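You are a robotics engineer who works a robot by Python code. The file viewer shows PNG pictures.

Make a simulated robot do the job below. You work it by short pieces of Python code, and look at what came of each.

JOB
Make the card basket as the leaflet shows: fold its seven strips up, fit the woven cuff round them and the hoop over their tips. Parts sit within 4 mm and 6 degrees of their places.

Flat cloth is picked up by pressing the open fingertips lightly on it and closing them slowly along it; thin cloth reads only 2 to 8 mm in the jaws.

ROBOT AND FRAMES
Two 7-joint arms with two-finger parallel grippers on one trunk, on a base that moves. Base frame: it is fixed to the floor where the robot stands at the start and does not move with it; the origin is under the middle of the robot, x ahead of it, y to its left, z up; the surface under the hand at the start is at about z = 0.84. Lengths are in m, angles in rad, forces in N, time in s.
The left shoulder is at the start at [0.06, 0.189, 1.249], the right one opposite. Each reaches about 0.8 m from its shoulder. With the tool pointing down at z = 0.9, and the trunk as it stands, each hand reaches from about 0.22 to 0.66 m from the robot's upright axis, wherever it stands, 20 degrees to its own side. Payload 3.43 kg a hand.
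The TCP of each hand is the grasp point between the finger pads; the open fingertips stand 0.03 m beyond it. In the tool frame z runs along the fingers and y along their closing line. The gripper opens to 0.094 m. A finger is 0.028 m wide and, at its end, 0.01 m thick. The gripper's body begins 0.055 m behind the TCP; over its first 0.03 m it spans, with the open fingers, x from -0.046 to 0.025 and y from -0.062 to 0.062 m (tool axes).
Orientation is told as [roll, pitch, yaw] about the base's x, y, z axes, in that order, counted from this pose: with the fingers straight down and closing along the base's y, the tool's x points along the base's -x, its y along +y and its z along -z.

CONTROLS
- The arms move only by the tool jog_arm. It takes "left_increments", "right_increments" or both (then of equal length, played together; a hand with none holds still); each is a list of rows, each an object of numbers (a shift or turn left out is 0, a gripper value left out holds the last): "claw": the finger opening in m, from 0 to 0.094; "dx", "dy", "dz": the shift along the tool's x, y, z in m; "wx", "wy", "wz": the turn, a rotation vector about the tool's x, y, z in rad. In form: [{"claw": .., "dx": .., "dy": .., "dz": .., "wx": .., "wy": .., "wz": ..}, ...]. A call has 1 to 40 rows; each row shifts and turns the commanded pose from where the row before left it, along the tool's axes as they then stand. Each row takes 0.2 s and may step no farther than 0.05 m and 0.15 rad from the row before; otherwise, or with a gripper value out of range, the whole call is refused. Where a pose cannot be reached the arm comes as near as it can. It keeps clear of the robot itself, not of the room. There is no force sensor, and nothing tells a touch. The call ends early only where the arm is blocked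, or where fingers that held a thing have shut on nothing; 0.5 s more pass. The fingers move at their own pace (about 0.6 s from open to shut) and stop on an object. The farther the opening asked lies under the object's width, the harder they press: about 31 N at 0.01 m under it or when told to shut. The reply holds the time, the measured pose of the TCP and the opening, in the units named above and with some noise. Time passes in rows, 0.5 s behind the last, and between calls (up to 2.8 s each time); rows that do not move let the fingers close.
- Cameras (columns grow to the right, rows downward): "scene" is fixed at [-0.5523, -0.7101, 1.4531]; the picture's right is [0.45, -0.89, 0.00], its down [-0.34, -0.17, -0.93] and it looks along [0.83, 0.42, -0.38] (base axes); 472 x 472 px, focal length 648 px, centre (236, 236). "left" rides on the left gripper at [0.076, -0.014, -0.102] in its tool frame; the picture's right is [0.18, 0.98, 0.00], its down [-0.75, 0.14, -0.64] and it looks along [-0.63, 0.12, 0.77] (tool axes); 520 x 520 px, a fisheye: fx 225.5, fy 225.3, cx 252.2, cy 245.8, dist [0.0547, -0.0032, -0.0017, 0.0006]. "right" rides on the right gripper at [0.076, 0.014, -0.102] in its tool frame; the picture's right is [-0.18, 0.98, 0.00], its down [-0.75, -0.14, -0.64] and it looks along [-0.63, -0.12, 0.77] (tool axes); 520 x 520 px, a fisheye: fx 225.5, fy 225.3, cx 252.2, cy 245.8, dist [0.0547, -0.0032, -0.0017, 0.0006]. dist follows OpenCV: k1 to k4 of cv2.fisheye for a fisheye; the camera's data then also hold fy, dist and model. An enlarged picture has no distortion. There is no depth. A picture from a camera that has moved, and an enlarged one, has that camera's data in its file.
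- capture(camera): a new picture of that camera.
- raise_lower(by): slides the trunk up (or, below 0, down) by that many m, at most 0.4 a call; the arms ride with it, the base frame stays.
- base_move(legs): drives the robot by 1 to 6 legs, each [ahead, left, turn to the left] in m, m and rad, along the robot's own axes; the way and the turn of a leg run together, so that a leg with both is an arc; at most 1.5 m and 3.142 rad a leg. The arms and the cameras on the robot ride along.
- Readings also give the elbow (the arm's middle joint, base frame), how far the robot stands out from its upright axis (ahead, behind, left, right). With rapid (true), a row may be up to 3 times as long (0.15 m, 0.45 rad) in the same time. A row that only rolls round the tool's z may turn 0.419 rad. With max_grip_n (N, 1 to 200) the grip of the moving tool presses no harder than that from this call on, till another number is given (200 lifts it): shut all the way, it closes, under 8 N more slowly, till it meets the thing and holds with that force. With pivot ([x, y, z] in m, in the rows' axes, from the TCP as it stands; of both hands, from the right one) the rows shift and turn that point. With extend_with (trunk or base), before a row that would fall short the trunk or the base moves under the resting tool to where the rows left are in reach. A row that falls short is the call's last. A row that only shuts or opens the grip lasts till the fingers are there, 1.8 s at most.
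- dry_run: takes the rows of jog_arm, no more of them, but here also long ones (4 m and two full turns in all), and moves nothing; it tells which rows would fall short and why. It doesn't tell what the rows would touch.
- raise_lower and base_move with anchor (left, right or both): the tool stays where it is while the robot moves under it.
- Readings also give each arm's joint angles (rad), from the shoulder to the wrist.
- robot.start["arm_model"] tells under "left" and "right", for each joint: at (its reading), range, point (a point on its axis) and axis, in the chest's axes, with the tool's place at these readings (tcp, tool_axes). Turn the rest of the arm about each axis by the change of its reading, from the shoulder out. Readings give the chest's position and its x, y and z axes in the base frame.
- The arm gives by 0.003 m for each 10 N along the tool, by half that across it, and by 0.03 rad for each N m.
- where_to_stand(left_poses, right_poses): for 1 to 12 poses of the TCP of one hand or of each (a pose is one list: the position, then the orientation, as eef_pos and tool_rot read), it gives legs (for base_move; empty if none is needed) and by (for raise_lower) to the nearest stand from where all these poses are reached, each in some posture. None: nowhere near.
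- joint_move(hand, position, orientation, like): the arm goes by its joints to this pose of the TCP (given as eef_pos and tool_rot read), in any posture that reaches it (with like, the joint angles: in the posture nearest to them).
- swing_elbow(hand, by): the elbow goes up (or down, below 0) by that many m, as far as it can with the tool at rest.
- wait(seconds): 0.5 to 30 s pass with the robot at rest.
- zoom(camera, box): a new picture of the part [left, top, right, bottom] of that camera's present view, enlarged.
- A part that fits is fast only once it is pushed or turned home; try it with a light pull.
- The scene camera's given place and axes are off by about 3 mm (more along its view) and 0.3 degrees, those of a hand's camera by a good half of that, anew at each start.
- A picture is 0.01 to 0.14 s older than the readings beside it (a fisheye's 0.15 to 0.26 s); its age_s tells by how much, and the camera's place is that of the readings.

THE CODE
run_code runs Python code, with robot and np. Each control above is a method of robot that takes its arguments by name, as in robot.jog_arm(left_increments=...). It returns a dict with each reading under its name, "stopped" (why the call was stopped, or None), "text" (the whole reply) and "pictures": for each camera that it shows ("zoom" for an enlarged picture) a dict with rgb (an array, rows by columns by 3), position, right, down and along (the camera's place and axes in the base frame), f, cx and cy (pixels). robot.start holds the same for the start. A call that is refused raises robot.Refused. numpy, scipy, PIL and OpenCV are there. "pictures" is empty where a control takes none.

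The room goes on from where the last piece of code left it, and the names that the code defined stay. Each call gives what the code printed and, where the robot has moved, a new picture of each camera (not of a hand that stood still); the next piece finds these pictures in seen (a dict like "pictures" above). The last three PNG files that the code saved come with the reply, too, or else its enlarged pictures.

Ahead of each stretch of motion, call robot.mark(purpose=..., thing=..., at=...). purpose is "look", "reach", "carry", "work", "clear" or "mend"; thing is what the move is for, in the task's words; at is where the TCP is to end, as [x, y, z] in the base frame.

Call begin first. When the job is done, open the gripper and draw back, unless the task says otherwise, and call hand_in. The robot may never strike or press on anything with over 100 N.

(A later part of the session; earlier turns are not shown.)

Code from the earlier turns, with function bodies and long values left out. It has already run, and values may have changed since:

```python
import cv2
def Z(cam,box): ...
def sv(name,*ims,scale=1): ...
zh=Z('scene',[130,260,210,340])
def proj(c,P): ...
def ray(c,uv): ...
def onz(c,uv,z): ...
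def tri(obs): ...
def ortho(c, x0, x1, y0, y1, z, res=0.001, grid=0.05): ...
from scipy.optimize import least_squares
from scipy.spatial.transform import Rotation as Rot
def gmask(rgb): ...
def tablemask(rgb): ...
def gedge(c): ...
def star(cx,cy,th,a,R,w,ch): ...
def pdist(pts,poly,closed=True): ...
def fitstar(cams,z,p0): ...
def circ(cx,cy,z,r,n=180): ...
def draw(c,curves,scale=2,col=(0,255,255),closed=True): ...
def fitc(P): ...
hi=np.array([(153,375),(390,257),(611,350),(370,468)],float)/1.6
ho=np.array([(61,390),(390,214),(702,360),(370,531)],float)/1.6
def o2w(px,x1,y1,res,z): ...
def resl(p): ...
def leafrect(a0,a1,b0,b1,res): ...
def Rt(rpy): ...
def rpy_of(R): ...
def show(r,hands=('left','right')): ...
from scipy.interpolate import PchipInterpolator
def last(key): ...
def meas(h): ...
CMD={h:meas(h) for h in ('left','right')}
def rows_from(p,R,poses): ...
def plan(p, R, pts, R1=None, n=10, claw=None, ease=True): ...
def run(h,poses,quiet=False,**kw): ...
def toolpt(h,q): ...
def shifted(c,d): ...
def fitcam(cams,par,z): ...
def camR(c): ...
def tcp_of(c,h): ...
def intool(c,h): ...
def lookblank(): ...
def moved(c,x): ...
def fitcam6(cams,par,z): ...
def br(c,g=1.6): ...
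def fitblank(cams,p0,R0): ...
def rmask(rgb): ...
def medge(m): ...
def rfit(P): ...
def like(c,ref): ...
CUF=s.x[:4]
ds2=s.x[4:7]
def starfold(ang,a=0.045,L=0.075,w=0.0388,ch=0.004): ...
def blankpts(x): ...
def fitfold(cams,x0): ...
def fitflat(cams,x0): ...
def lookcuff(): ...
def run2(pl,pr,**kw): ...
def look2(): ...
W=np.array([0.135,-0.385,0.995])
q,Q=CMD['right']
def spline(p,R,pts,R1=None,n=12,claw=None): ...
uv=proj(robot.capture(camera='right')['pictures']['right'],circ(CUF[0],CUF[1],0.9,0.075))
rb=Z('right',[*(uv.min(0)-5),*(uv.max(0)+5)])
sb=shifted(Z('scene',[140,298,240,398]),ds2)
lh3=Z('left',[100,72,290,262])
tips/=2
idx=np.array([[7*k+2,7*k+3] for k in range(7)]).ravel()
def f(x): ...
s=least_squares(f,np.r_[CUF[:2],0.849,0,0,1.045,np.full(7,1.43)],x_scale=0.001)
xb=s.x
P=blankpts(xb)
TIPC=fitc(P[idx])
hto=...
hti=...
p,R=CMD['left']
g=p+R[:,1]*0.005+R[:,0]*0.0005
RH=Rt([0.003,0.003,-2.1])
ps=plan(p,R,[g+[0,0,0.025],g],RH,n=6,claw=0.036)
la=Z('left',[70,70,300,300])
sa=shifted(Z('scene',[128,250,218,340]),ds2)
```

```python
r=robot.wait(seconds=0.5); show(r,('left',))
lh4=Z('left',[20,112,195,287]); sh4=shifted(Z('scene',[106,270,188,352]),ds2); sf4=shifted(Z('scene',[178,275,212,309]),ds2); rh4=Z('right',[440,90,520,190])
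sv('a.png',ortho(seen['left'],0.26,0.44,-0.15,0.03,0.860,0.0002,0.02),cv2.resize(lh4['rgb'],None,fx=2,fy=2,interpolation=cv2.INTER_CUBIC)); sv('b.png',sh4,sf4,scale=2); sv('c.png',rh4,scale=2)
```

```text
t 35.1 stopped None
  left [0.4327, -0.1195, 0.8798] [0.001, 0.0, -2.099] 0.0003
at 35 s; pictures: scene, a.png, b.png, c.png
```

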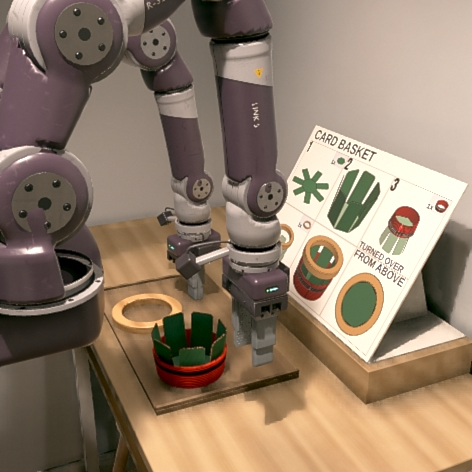

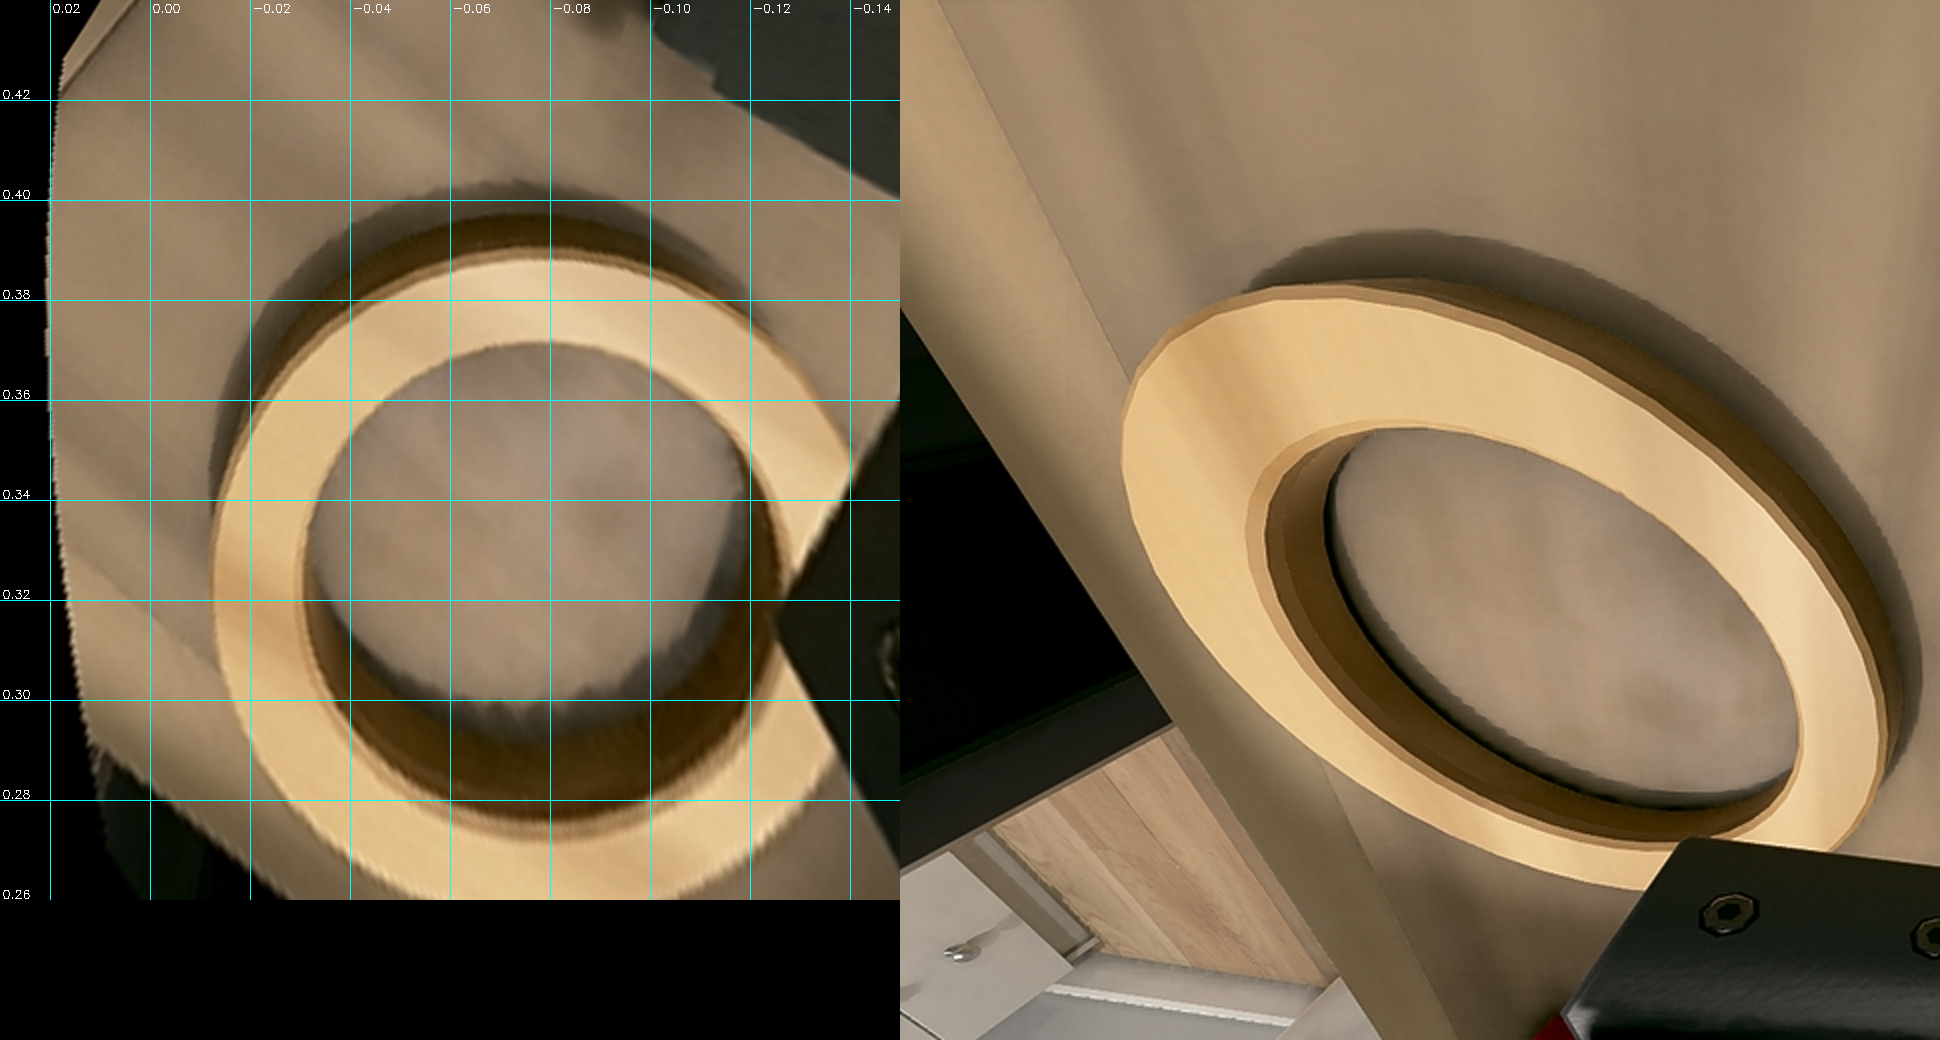

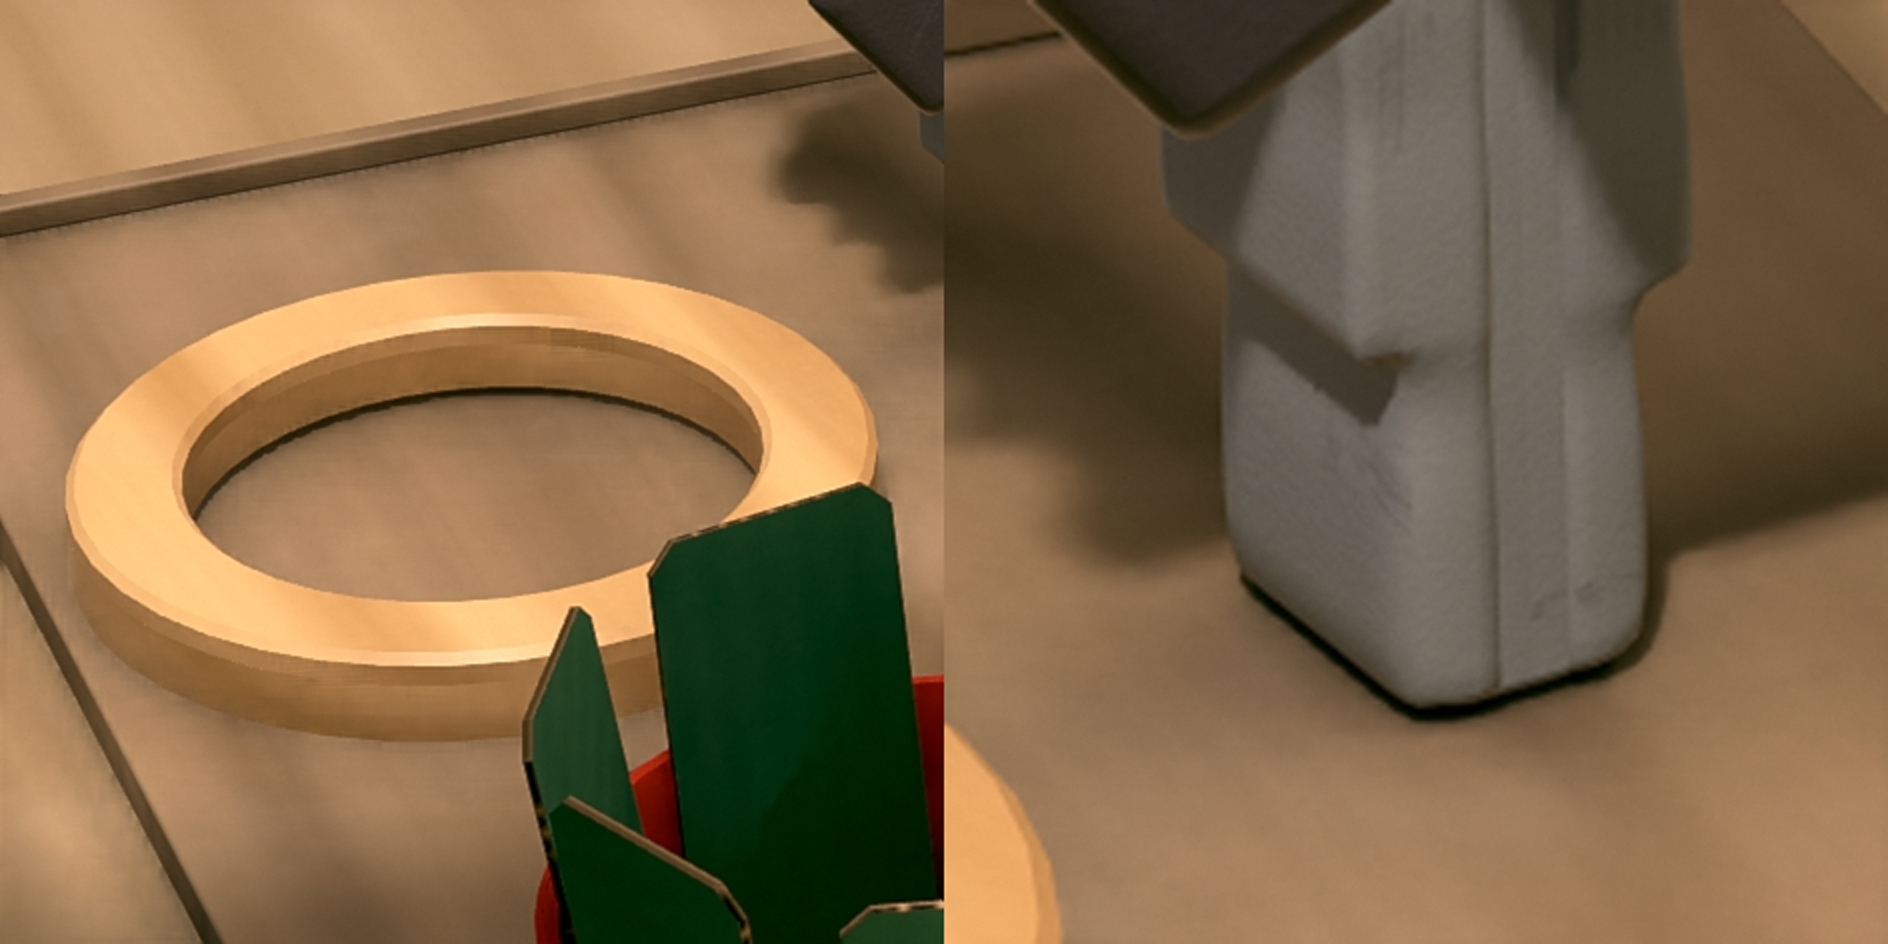

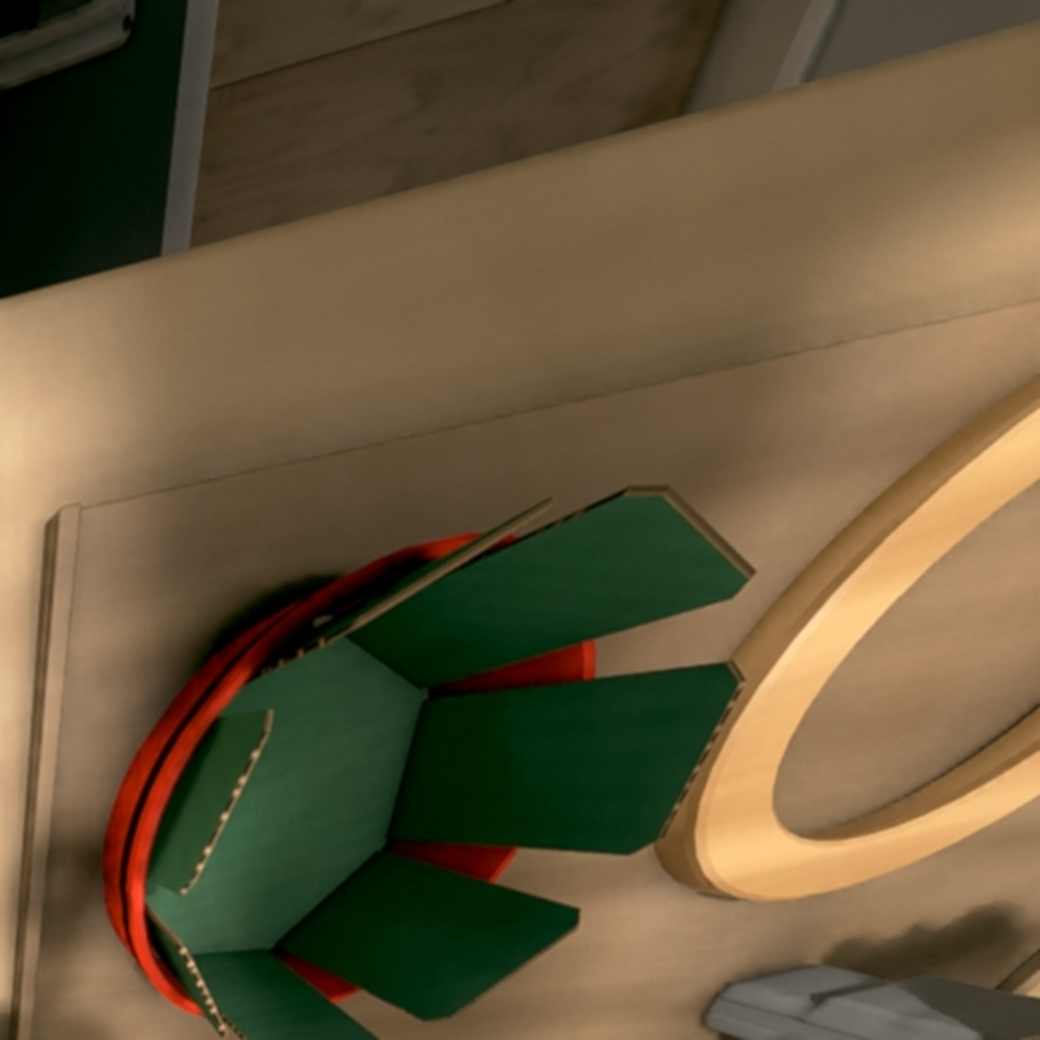

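```python
hto=np.array([(1125,430),(1172,335),(1275,299),(1420,308),(1580,372),(1725,472),(1828,580),(1877,690),(1870,800),(1600,884),(1400,810),(1230,672)],float); hto[:,0]-=900; hto/=2
for z in (0.860,0.863): print(z,fitc(onz(lh4,hto,z)))
zz=least_squares(lambda z:fitc(onz(lh4,hto,z[0]))[2]-0.0654,[0.86],x_scale=0.001).x[0]; h=fitc(onz(lh4,hto,zz)); print(zz,h)
ho4=np.array([(66,495),(520,269),(877,440),(440,683)])/2; print('scene',fitc(onz(sh4,ho4,0.8615)))
p,R=CMD['left']; HC=np.r_[h[:2],0.8805]+0.001*R[:,0]-0.001*R[:,1]
RH=Rt([0,0,-0.72]); g=HC+0.0562*RH[:,1]; print(g)
ps=spline(p,R,[p+[-0.002,0.002,0.028],(p+g)/2+[0,0,0.042],g+[0.001,-0.001,0.026]],RH,n=17,claw=0.040)
ps+=plan(ps[-1][0],RH,[g],n=4,claw=0.040); ps.append(ps[-1])
PT=np.r_[TIPC[:2],0.965]+0.0562*RH[:,1]
t=robot.dry_run(left_increments=rows_from(p,R,ps+[(g+[0,0,0.09],RH),(PT,RH),(PT-[0,0,0.03],RH)]))['text']; print(t)
if t.startswith('every'):
    robot.mark(purpose='mend',thing='hoop: grip it anew',at=g.tolist())
    r=run('left',ps,max_grip_n=6)
    la=Z('left',[70,70,310,310]); sa=shifted(Z('scene',[106,255,196,345]),ds2)
    sv('a.png',la,sa,scale=1.8)
```

```text
0.86 [ 0.3221 -0.079   0.0668]
0.863 [ 0.3254 -0.0782  0.0651]
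0.8625171949374186 [ 0.3249 -0.0784  0.0654]
scene [ 0.3249 -0.0768  0.0674]
[ 0.3616 -0.0347  0.8805]
every row is in reach
t 40.2 stopped None
  left [0.3612, -0.0341, 0.8813] [0.001, 0.003, -0.717] 0.0401
   cmd [ 0.3616 -0.0347  0.8805] [ 0.    0.   -0.72] err mm [-0.4028  0.6443  0.8   ]
[]
at 40 s; pictures: scene, left, a.png
```

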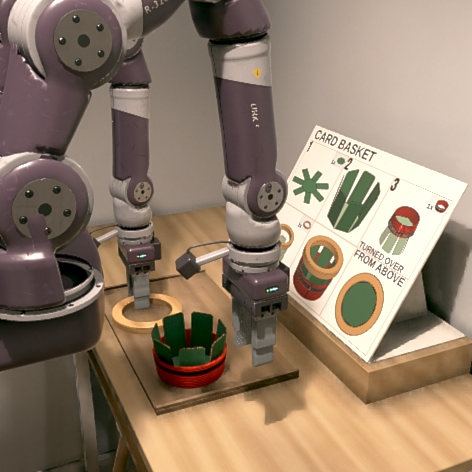

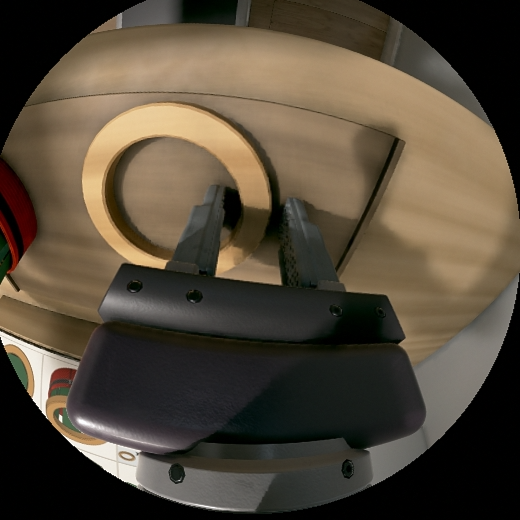

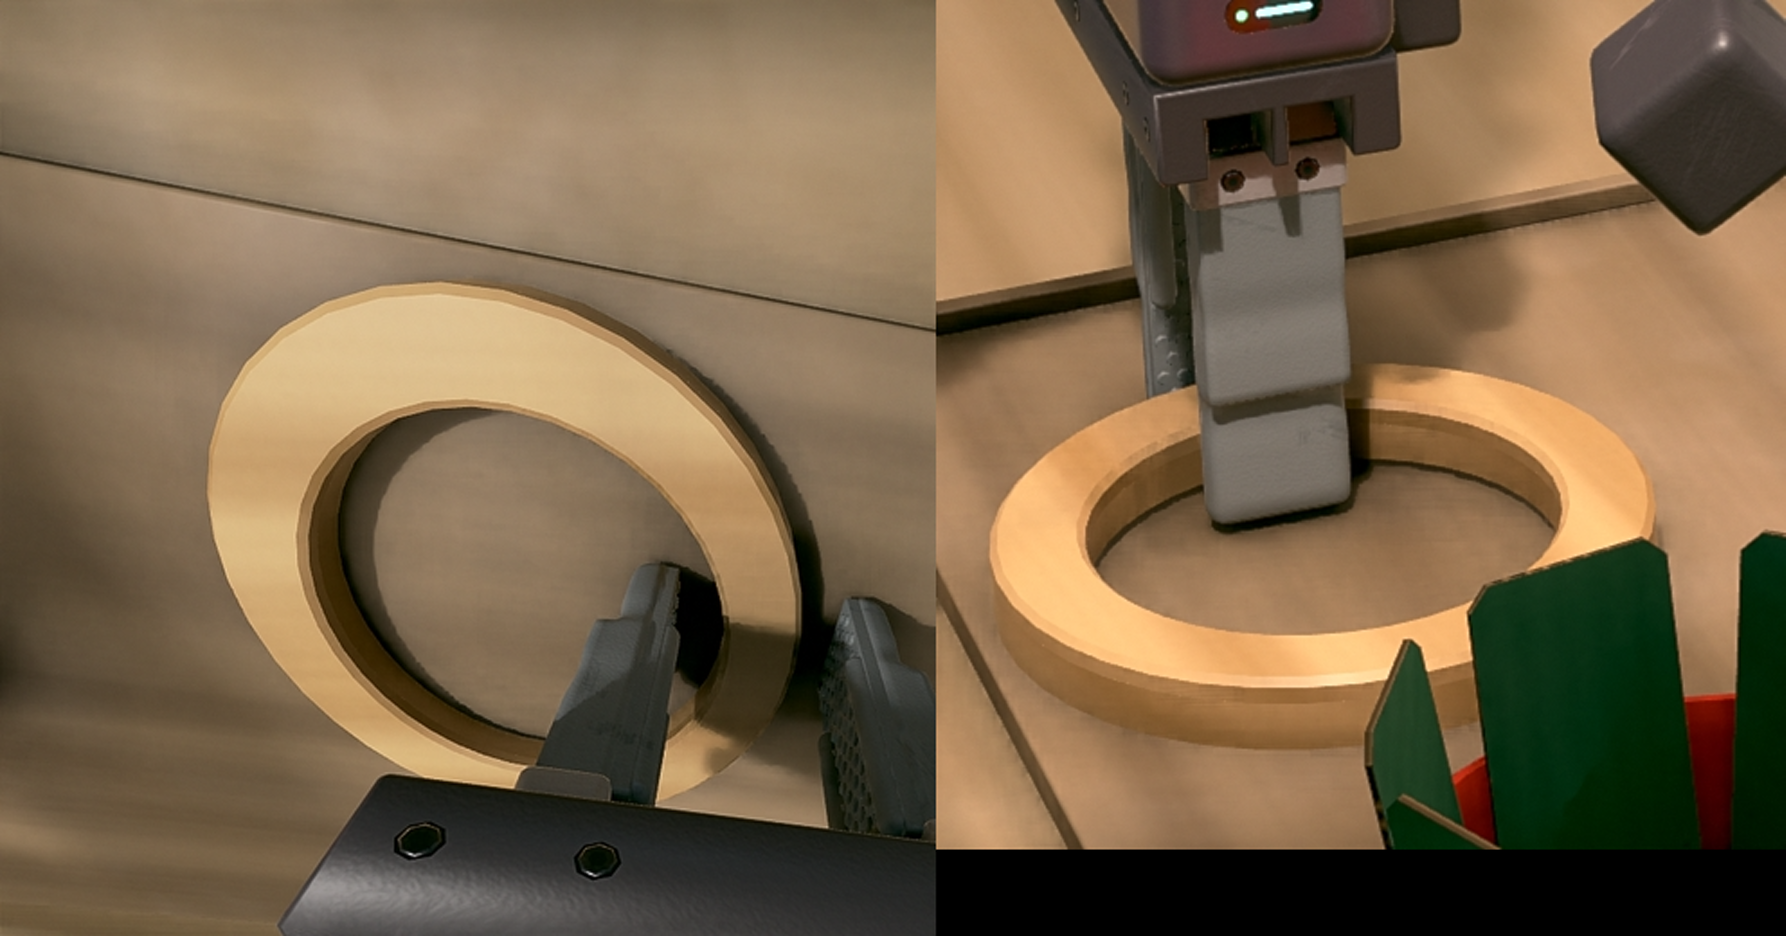

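```python
p,R=CMD['left']
r=run('left',[(p,R,0.030),(p,R,0.024),(p,R,0.018),(p,R,0.018)],max_grip_n=6)
la=Z('left',[70,70,310,310]); sa=shifted(Z('scene',[106,255,196,345]),ds2); lz=Z('left',[200,160,310,270])
sv('a.png',la,sa,scale=1.8); sv('b.png',br(lz,1.4),scale=1.8)
```

```text
t 42.6 stopped None
  left [0.3606, -0.0345, 0.883] [-0.002, 0.006, -0.717] 0.02
   cmd [ 0.3616 -0.0347  0.8805] [ 0.    0.   -0.72] err mm [-1.0028  0.2443  2.5   ]
[]
at 43 s; pictures: scene, left, a.png, b.png
```

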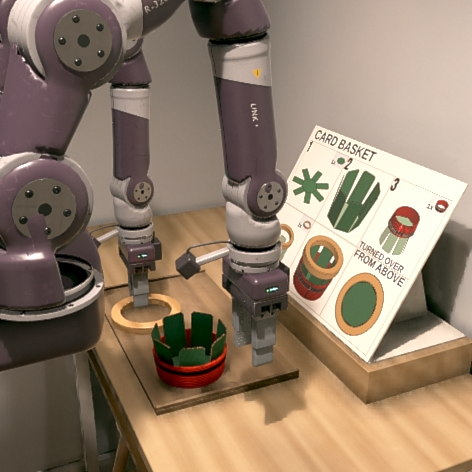

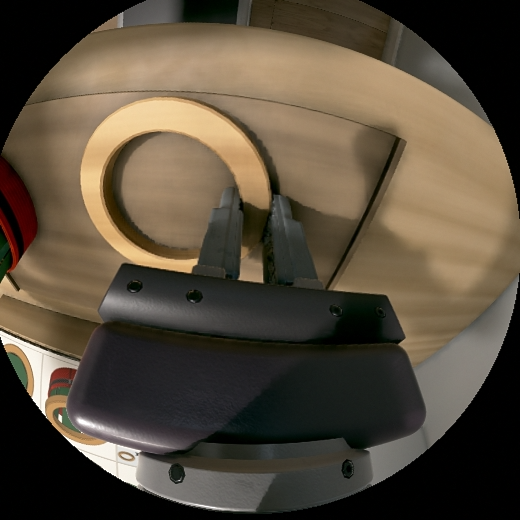

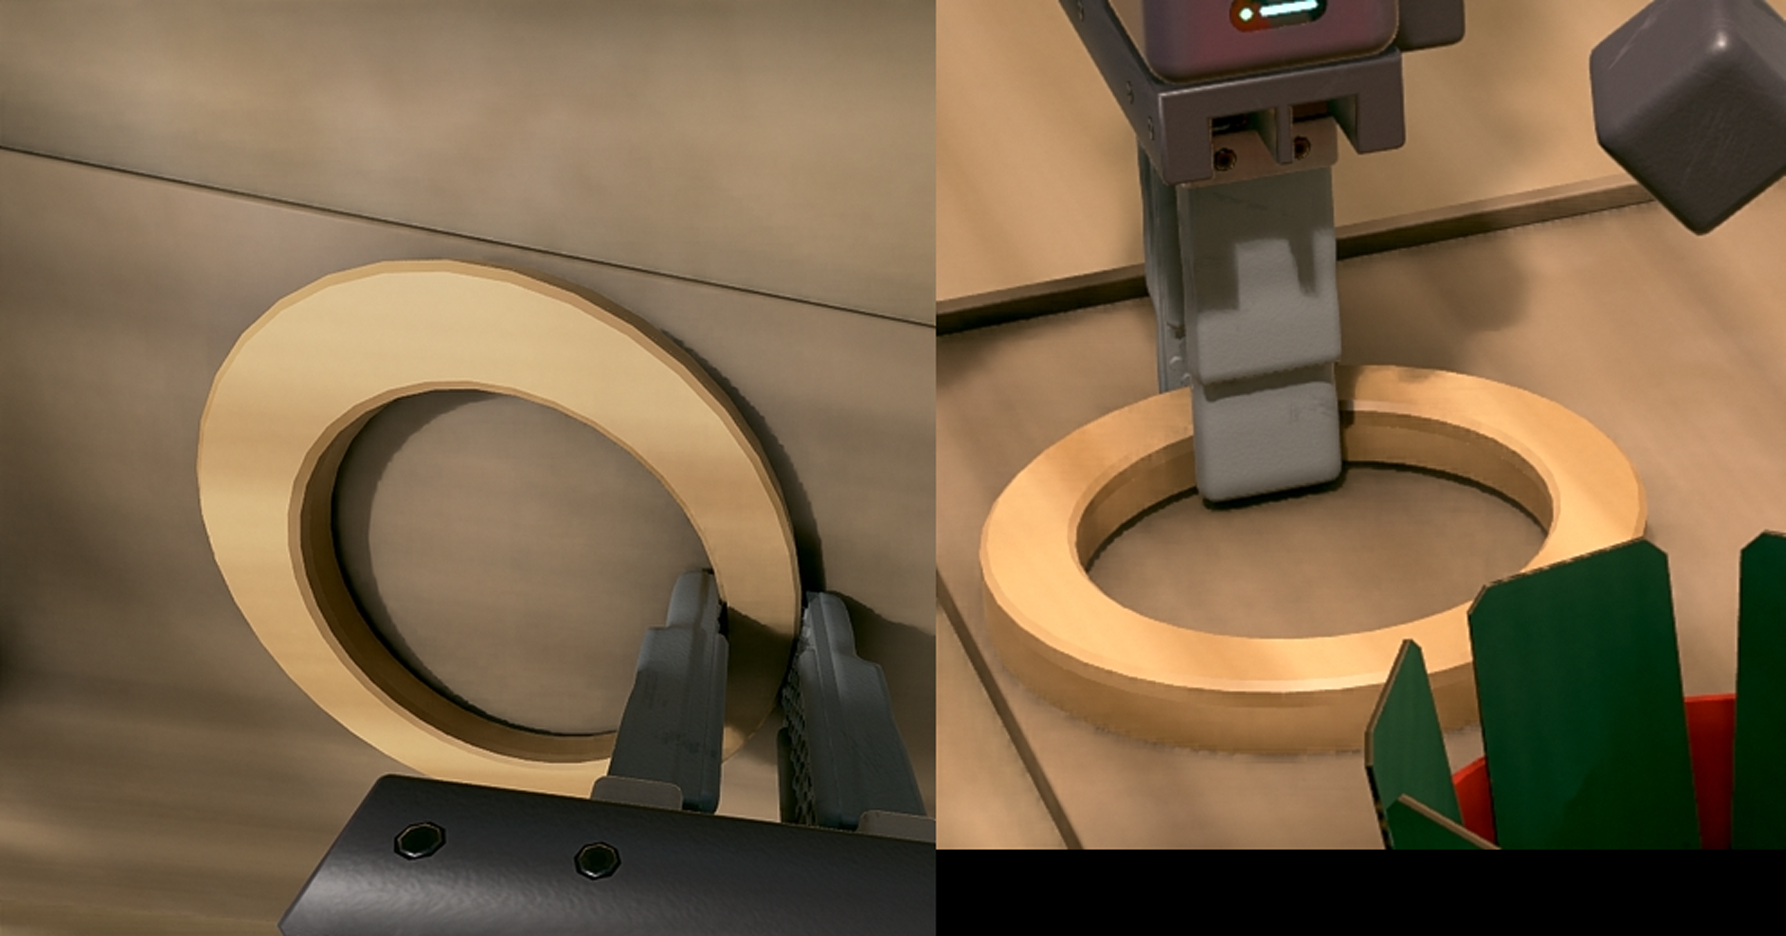

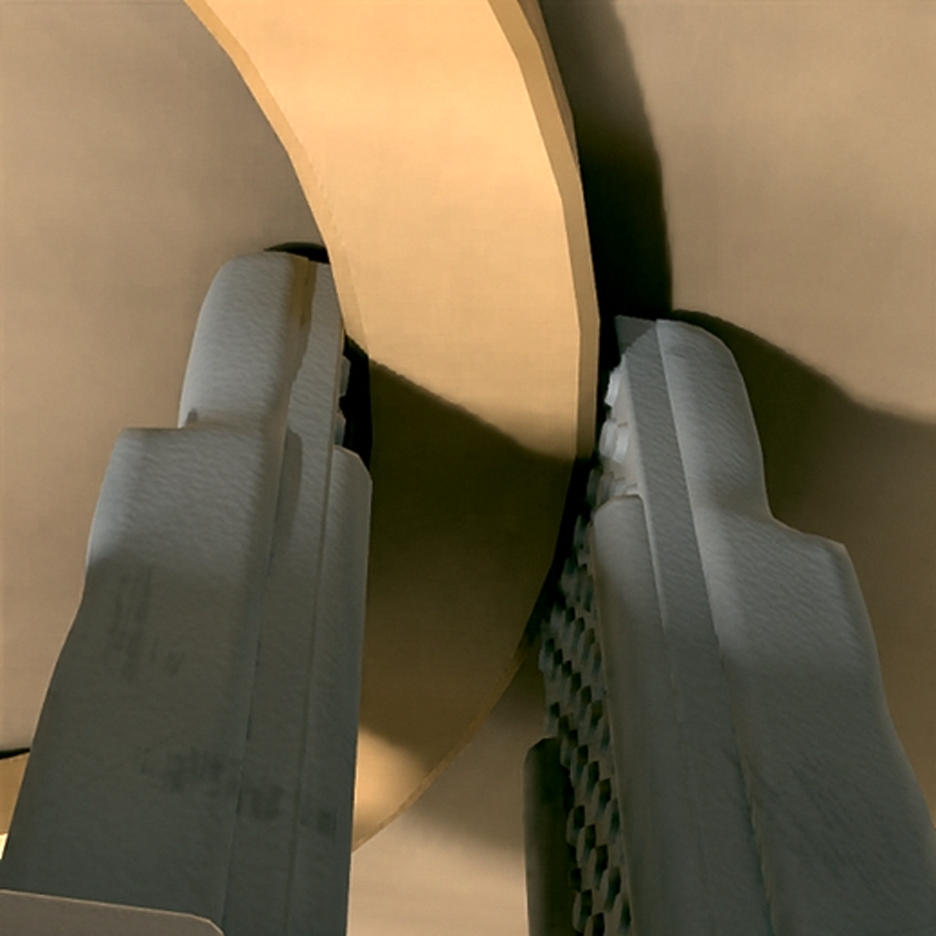

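```python
robot.mark(purpose='carry',thing='hoop onto the tips of the strips',at=(PT-[0,0,0.02]).tolist())
p,R=CMD['left']; la0=la; sa0=sa
ps=plan(p,R,[p+[0,0,0.03]],n=5)
r=run('left',ps+[ps[-1]])
la=Z('left',[70,70,310,310]); sa=shifted(Z('scene',[100,245,190,335]),ds2)
sv('a.png',la,sa,scale=1.8)
```

```text
t 44.2 stopped None
  left [0.3618, -0.0348, 0.9122] [-0.002, 0.006, -0.717] 0.02
   cmd [ 0.3616 -0.0347  0.9105] [ 0.    0.   -0.72] err mm [ 0.1972 -0.0557  1.7   ]
[]
at 44 s; pictures: scene, left, a.png
```

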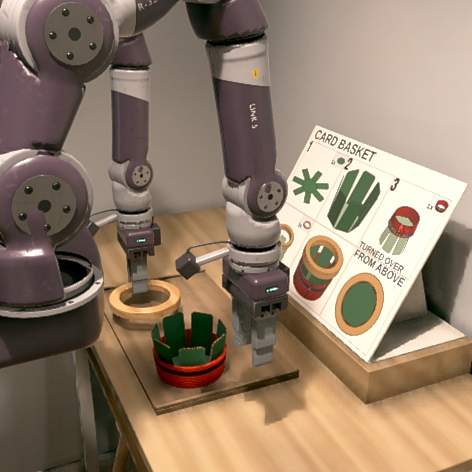

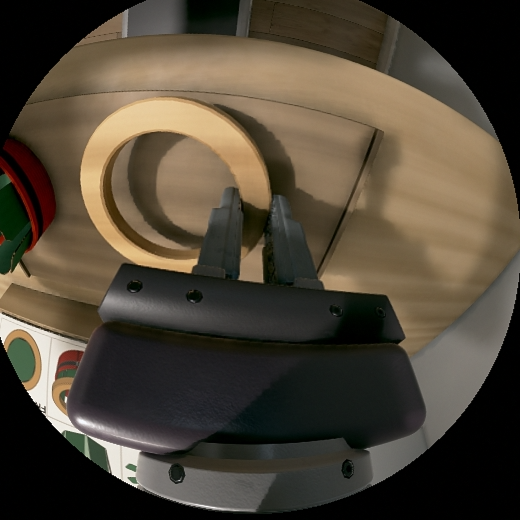

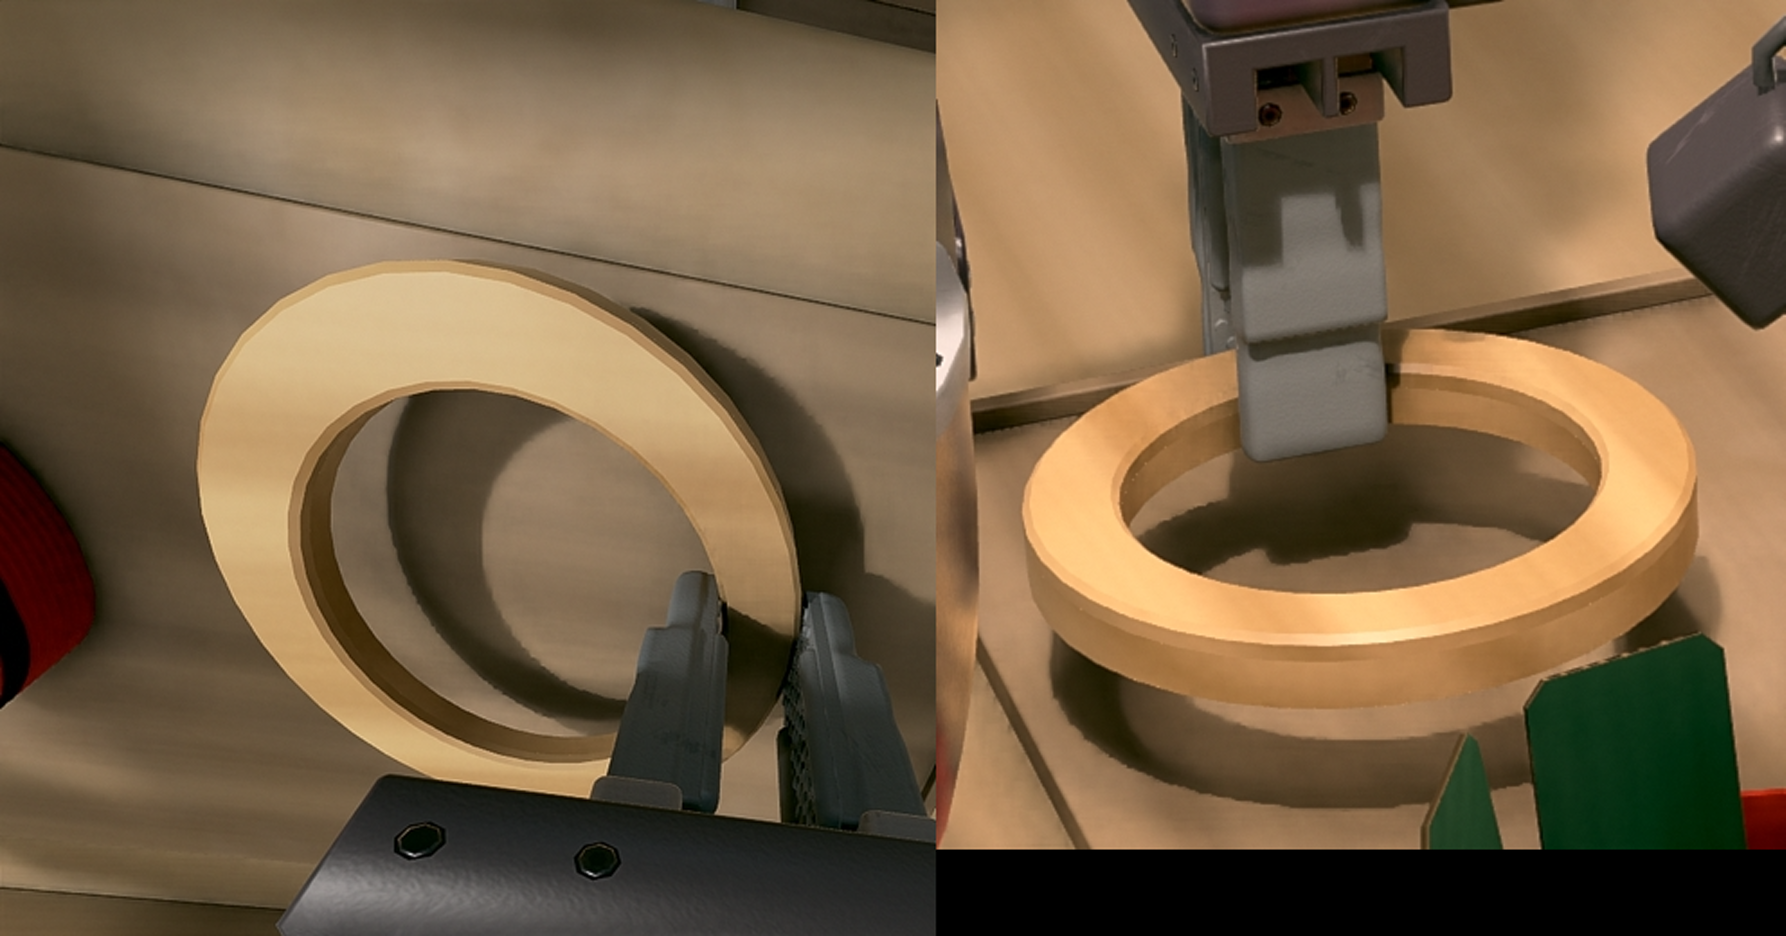

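```python
hto=np.array([(202,458),(243,340),(330,282),(443,272),(564,304),(672,377),(749,469),(789,565),(794,615),(240,610),(330,720)],float)/1.8
hti=np.array([(288,530),(303,455),(357,402),(438,381),(528,394),(610,434),(673,495),(330,655),(420,732)],float)/1.8
lt=intool(la,'left')
zz=least_squares(lambda z:fitc(onz(lt,hto,z[0]))[2]-0.0654,[0.018],x_scale=0.001).x[0]; print(zz,fitc(onz(lt,hto,zz)),fitc(onz(lt,hti,zz)))
HT=np.r_[fitc(onz(lt,hto,zz))[:2],zz]; la1=la
ho5=(np.array([(1022,510),(1420,329),(1697,478),(1340,659)],float)-[936,0])/1.8
p,R=CMD['left']; print('scene',fitc(onz(sa,ho5,0.8915)),'cmd',p+R@HT)
PT=np.r_[TIPC[:2],0]-R@(HT+[0.001,-0.001,0]); PT[2]=0.964; print(PT)
ps=plan(p,R,[p+[0,0,0.07],PT+[0.05,0.07,0.02],PT],n=13)
for q in ps: c=q[0]+R@HT; print(round(np.linalg.norm(c[:2]-TIPC[:2]),3),round(q[0][2]-0.0325,3),end='; ')
r=run('left',ps+[ps[-1],ps[-1]])
def look3():
    la=Z('left',[70,70,310,310]); sa=shifted(Z('scene',[140,292,246,398]),ds2); ra=Z('right',[345,55,495,205])
    sv('a.png',la,sa,scale=1.8); sv('b.png',ra,scale=2); return la,sa,ra
la,sa,ra=look3()
```

```text
0.019790197368186522 [-0.0027 -0.0557  0.0654] [-0.0028 -0.0557  0.0497]
scene [ 0.323  -0.0755  0.0677] cmd [ 0.3269 -0.0783  0.8907]
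[ 0.2477 -0.1932  0.964 ]
0.196 0.881; 0.195 0.891; 0.189 0.905; 0.175 0.921; 0.154 0.932; 0.128 0.939; 0.101 0.942; 0.074 0.942; 0.05 0.94; 0.029 0.937; 0.014 0.934; 0.004 0.932; 0.001 0.932; t 47.9 stopped None
  left [0.2469, -0.1925, 0.9657] [-0.002, 0.006, -0.717] 0.02
   cmd [ 0.2477 -0.1932  0.964 ] [ 0.    0.   -0.72] err mm [-0.7937  0.7428  1.7   ]
[]
at 48 s; pictures: scene, left, a.png, b.png
```

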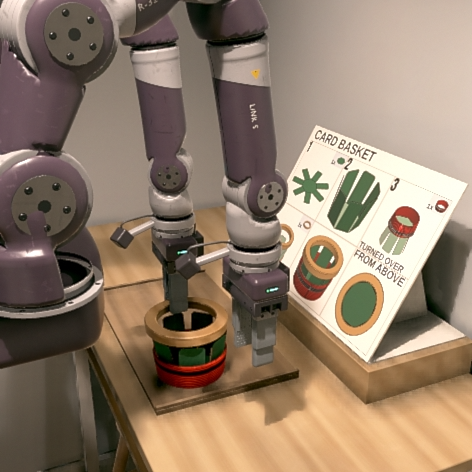

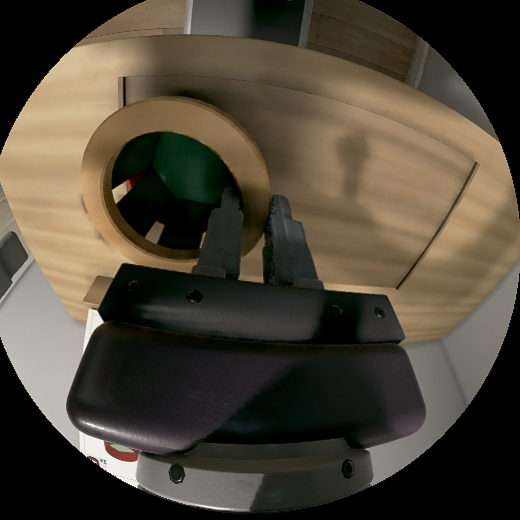

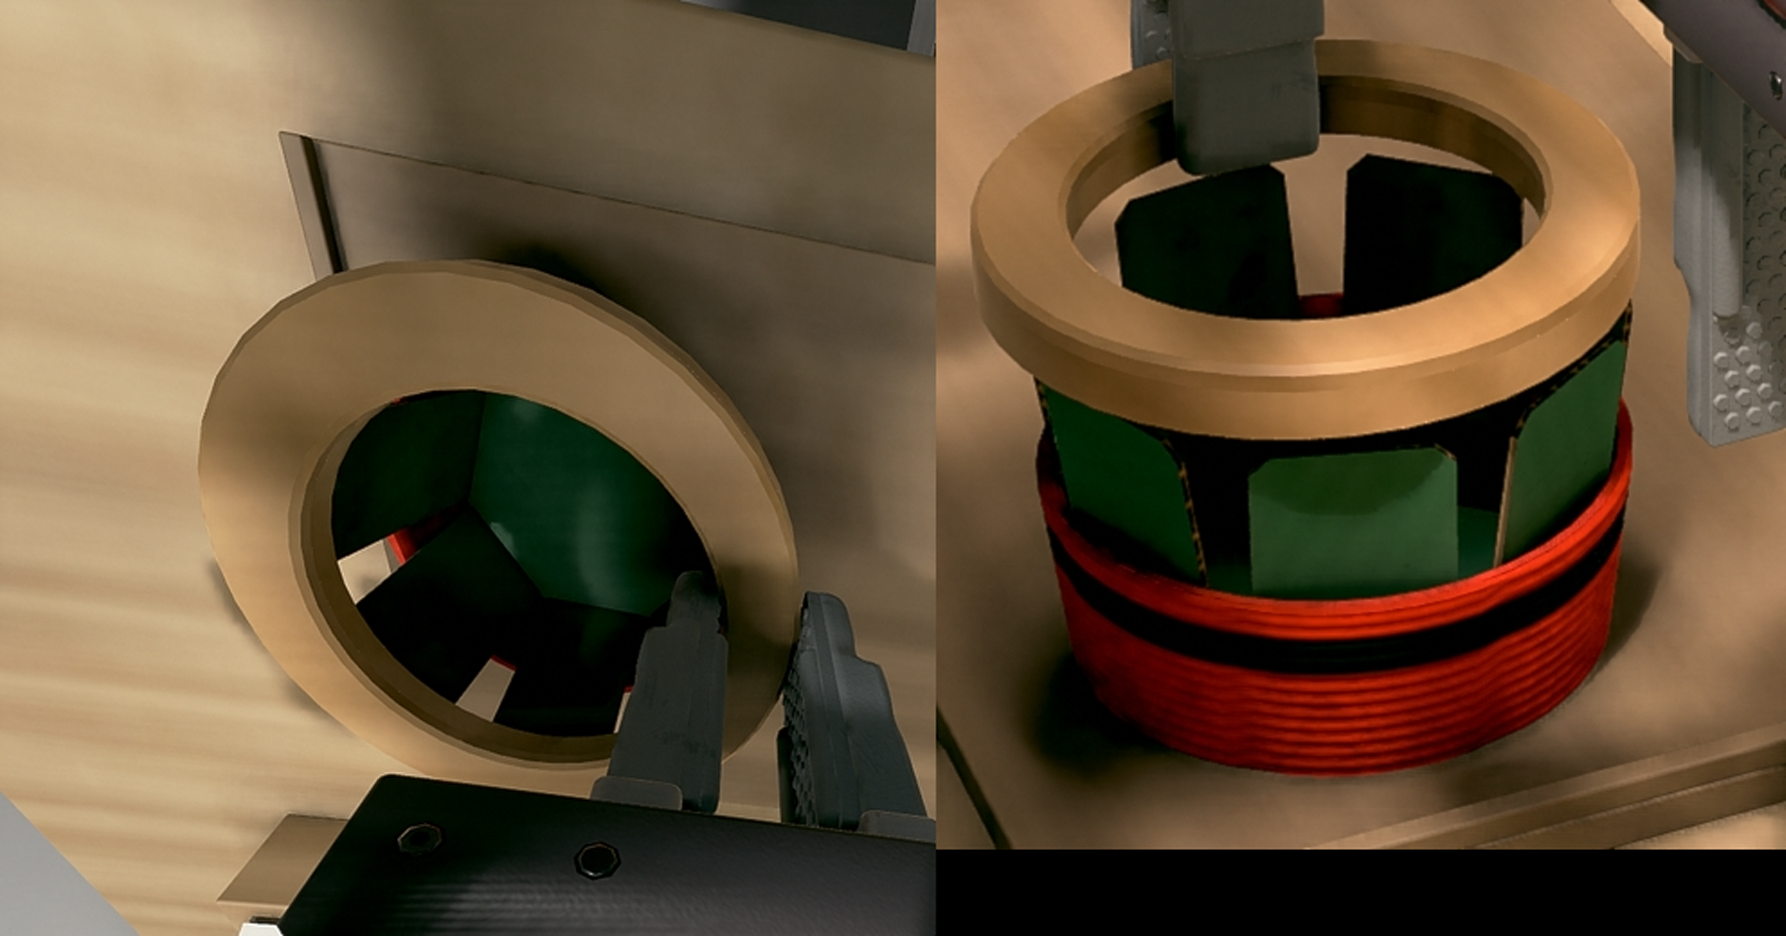

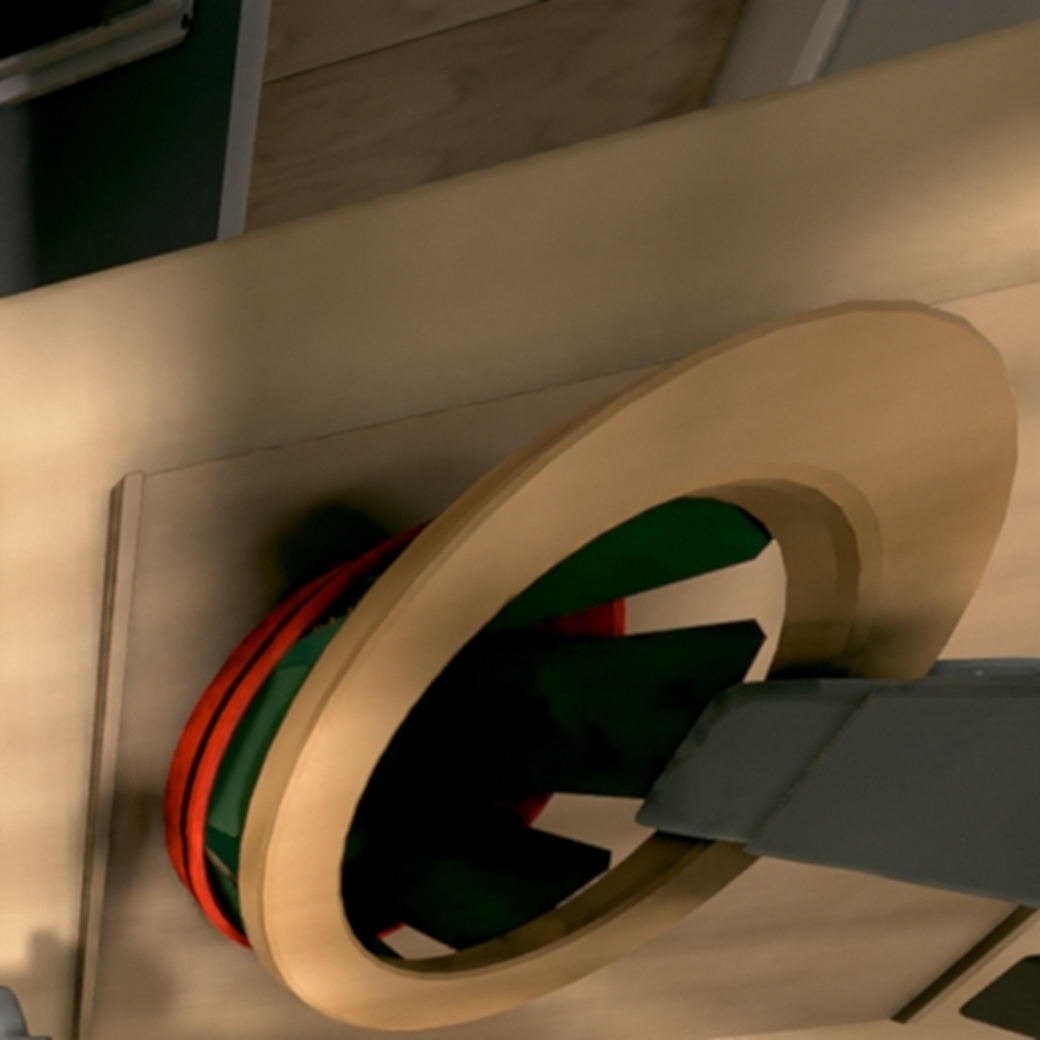

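```python
PB=blankpts(xb)
e1=np.array([(337,561),(386,538),(357,604),(402,565),(456,703),(491,656),(493,721),(515,670),(614,733),(625,692)])/1.8
e2=np.array([(386,540),(401,565),(492,657),(514,670)])/1.8; e3=np.array([(469,501),(542,596)])/1.8
def f(d):
    c=shifted(la,d); vv=proj(c,PB[6::7]+[0,0,0.0006])
    return np.r_[pdist(e1,proj(c,PB)),pdist(e2,proj(c,circ(*CUF))),0.5*np.linalg.norm(e3[:,None]-vv,axis=-1).min(1),d/0.003]
s=least_squares(f,np.zeros(3),x_scale=0.001); print(s.x,s.fun.round(1)); las=shifted(la,s.x)
pt,Rq=tcp_of(las,'left'); hl=pt+Rq@HT; print('hoop by left cam',hl)
rt=np.array([(756,621),(766,637),(754,558),(610,851)])/2; rr=np.array([(626,615),(553,795)])/2
def f(d):
    c=shifted(ra,d); return np.r_[np.linalg.norm(rt[:,None]-proj(c,PB),axis=-1).min(1),pdist(rr,proj(c,circ(*CUF))),d/0.002]
s=least_squares(f,np.zeros(3),x_scale=0.001); print(s.x,s.fun.round(1)); dr=s.x; ras=shifted(ra,dr); RAS=ras
def hring(x,r,dz): return circ(0,0,dz,r)@Rot.from_rotvec([x[3],x[4],0]).as_matrix().T+x[:3]
ro=np.array([(870,300),(1018,430),(760,330),(965,320)])/2; ri=np.array([(860,570),(770,478),(830,500),(430,972),(342,880),(400,720),(520,593)])/2
so=(np.array([(971,230),(1640,195),(1290,377)])-[936,0])/1.8; st=(np.array([(1370,40),(1290,365),(1080,92),(1560,92)])-[936,0])/1.8; si=(np.array([(1066,220),(1545,195),(1370,77)])-[936,0])/1.8
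def f(x):
    return np.r_[pdist(ro,proj(ras,hring(x,0.0673,-0.0015)))*0.5,pdist(ri,proj(ras,hring(x,0.0477,-0.0015)))*0.5,pdist(so,proj(sa,hring(x,0.0673,-0.0015))),pdist(st,proj(sa,hring(x,0.0656,0))),pdist(si,proj(sa,hring(x,0.0477,-0.0015))),wl*pdist(hto,proj(las,hring(x,0.0654,0)))]
for wl in (0,1):
    s=least_squares(f,np.r_[hl,0,0],x_scale=0.001); xh=s.x; print(xh,np.abs(s.fun).max())
print('tips',TIPC)
sv('a.png',draw(las,[PB,hring(xh,0.0654,0)],scale=1.8),draw(sa,[PB,hring(xh,0.0654,0),hring(xh,0.0673,-0.015)])); sv('b.png',draw(ras,[PB,hring(xh,0.0654,0)]))
```

```text
[-0.0022 -0.0009 -0.0011] [ 0.1  0.9  0.1  0.2  0.4  0.   0.3  0.8  0.5  0.7  1.5  0.1  1.1  0.5  0.5  0.5 -0.7 -0.3 -0.4]
hoop by left cam [ 0.2086 -0.2366  0.9446]
[-0.0016  0.0001  0.0001] [ 2.2  1.2  1.8  1.4  0.3  0.8 -0.8  0.1  0. ]
[ 0.2114 -0.2322  0.9455 -0.0079 -0.0028] 5.4730049937762
[ 0.209  -0.2351  0.9471  0.0155  0.0063] 7.89032128478149
tips [ 0.2116 -0.2369  0.0587]
at 48 s; pictures: a.png, b.png
```

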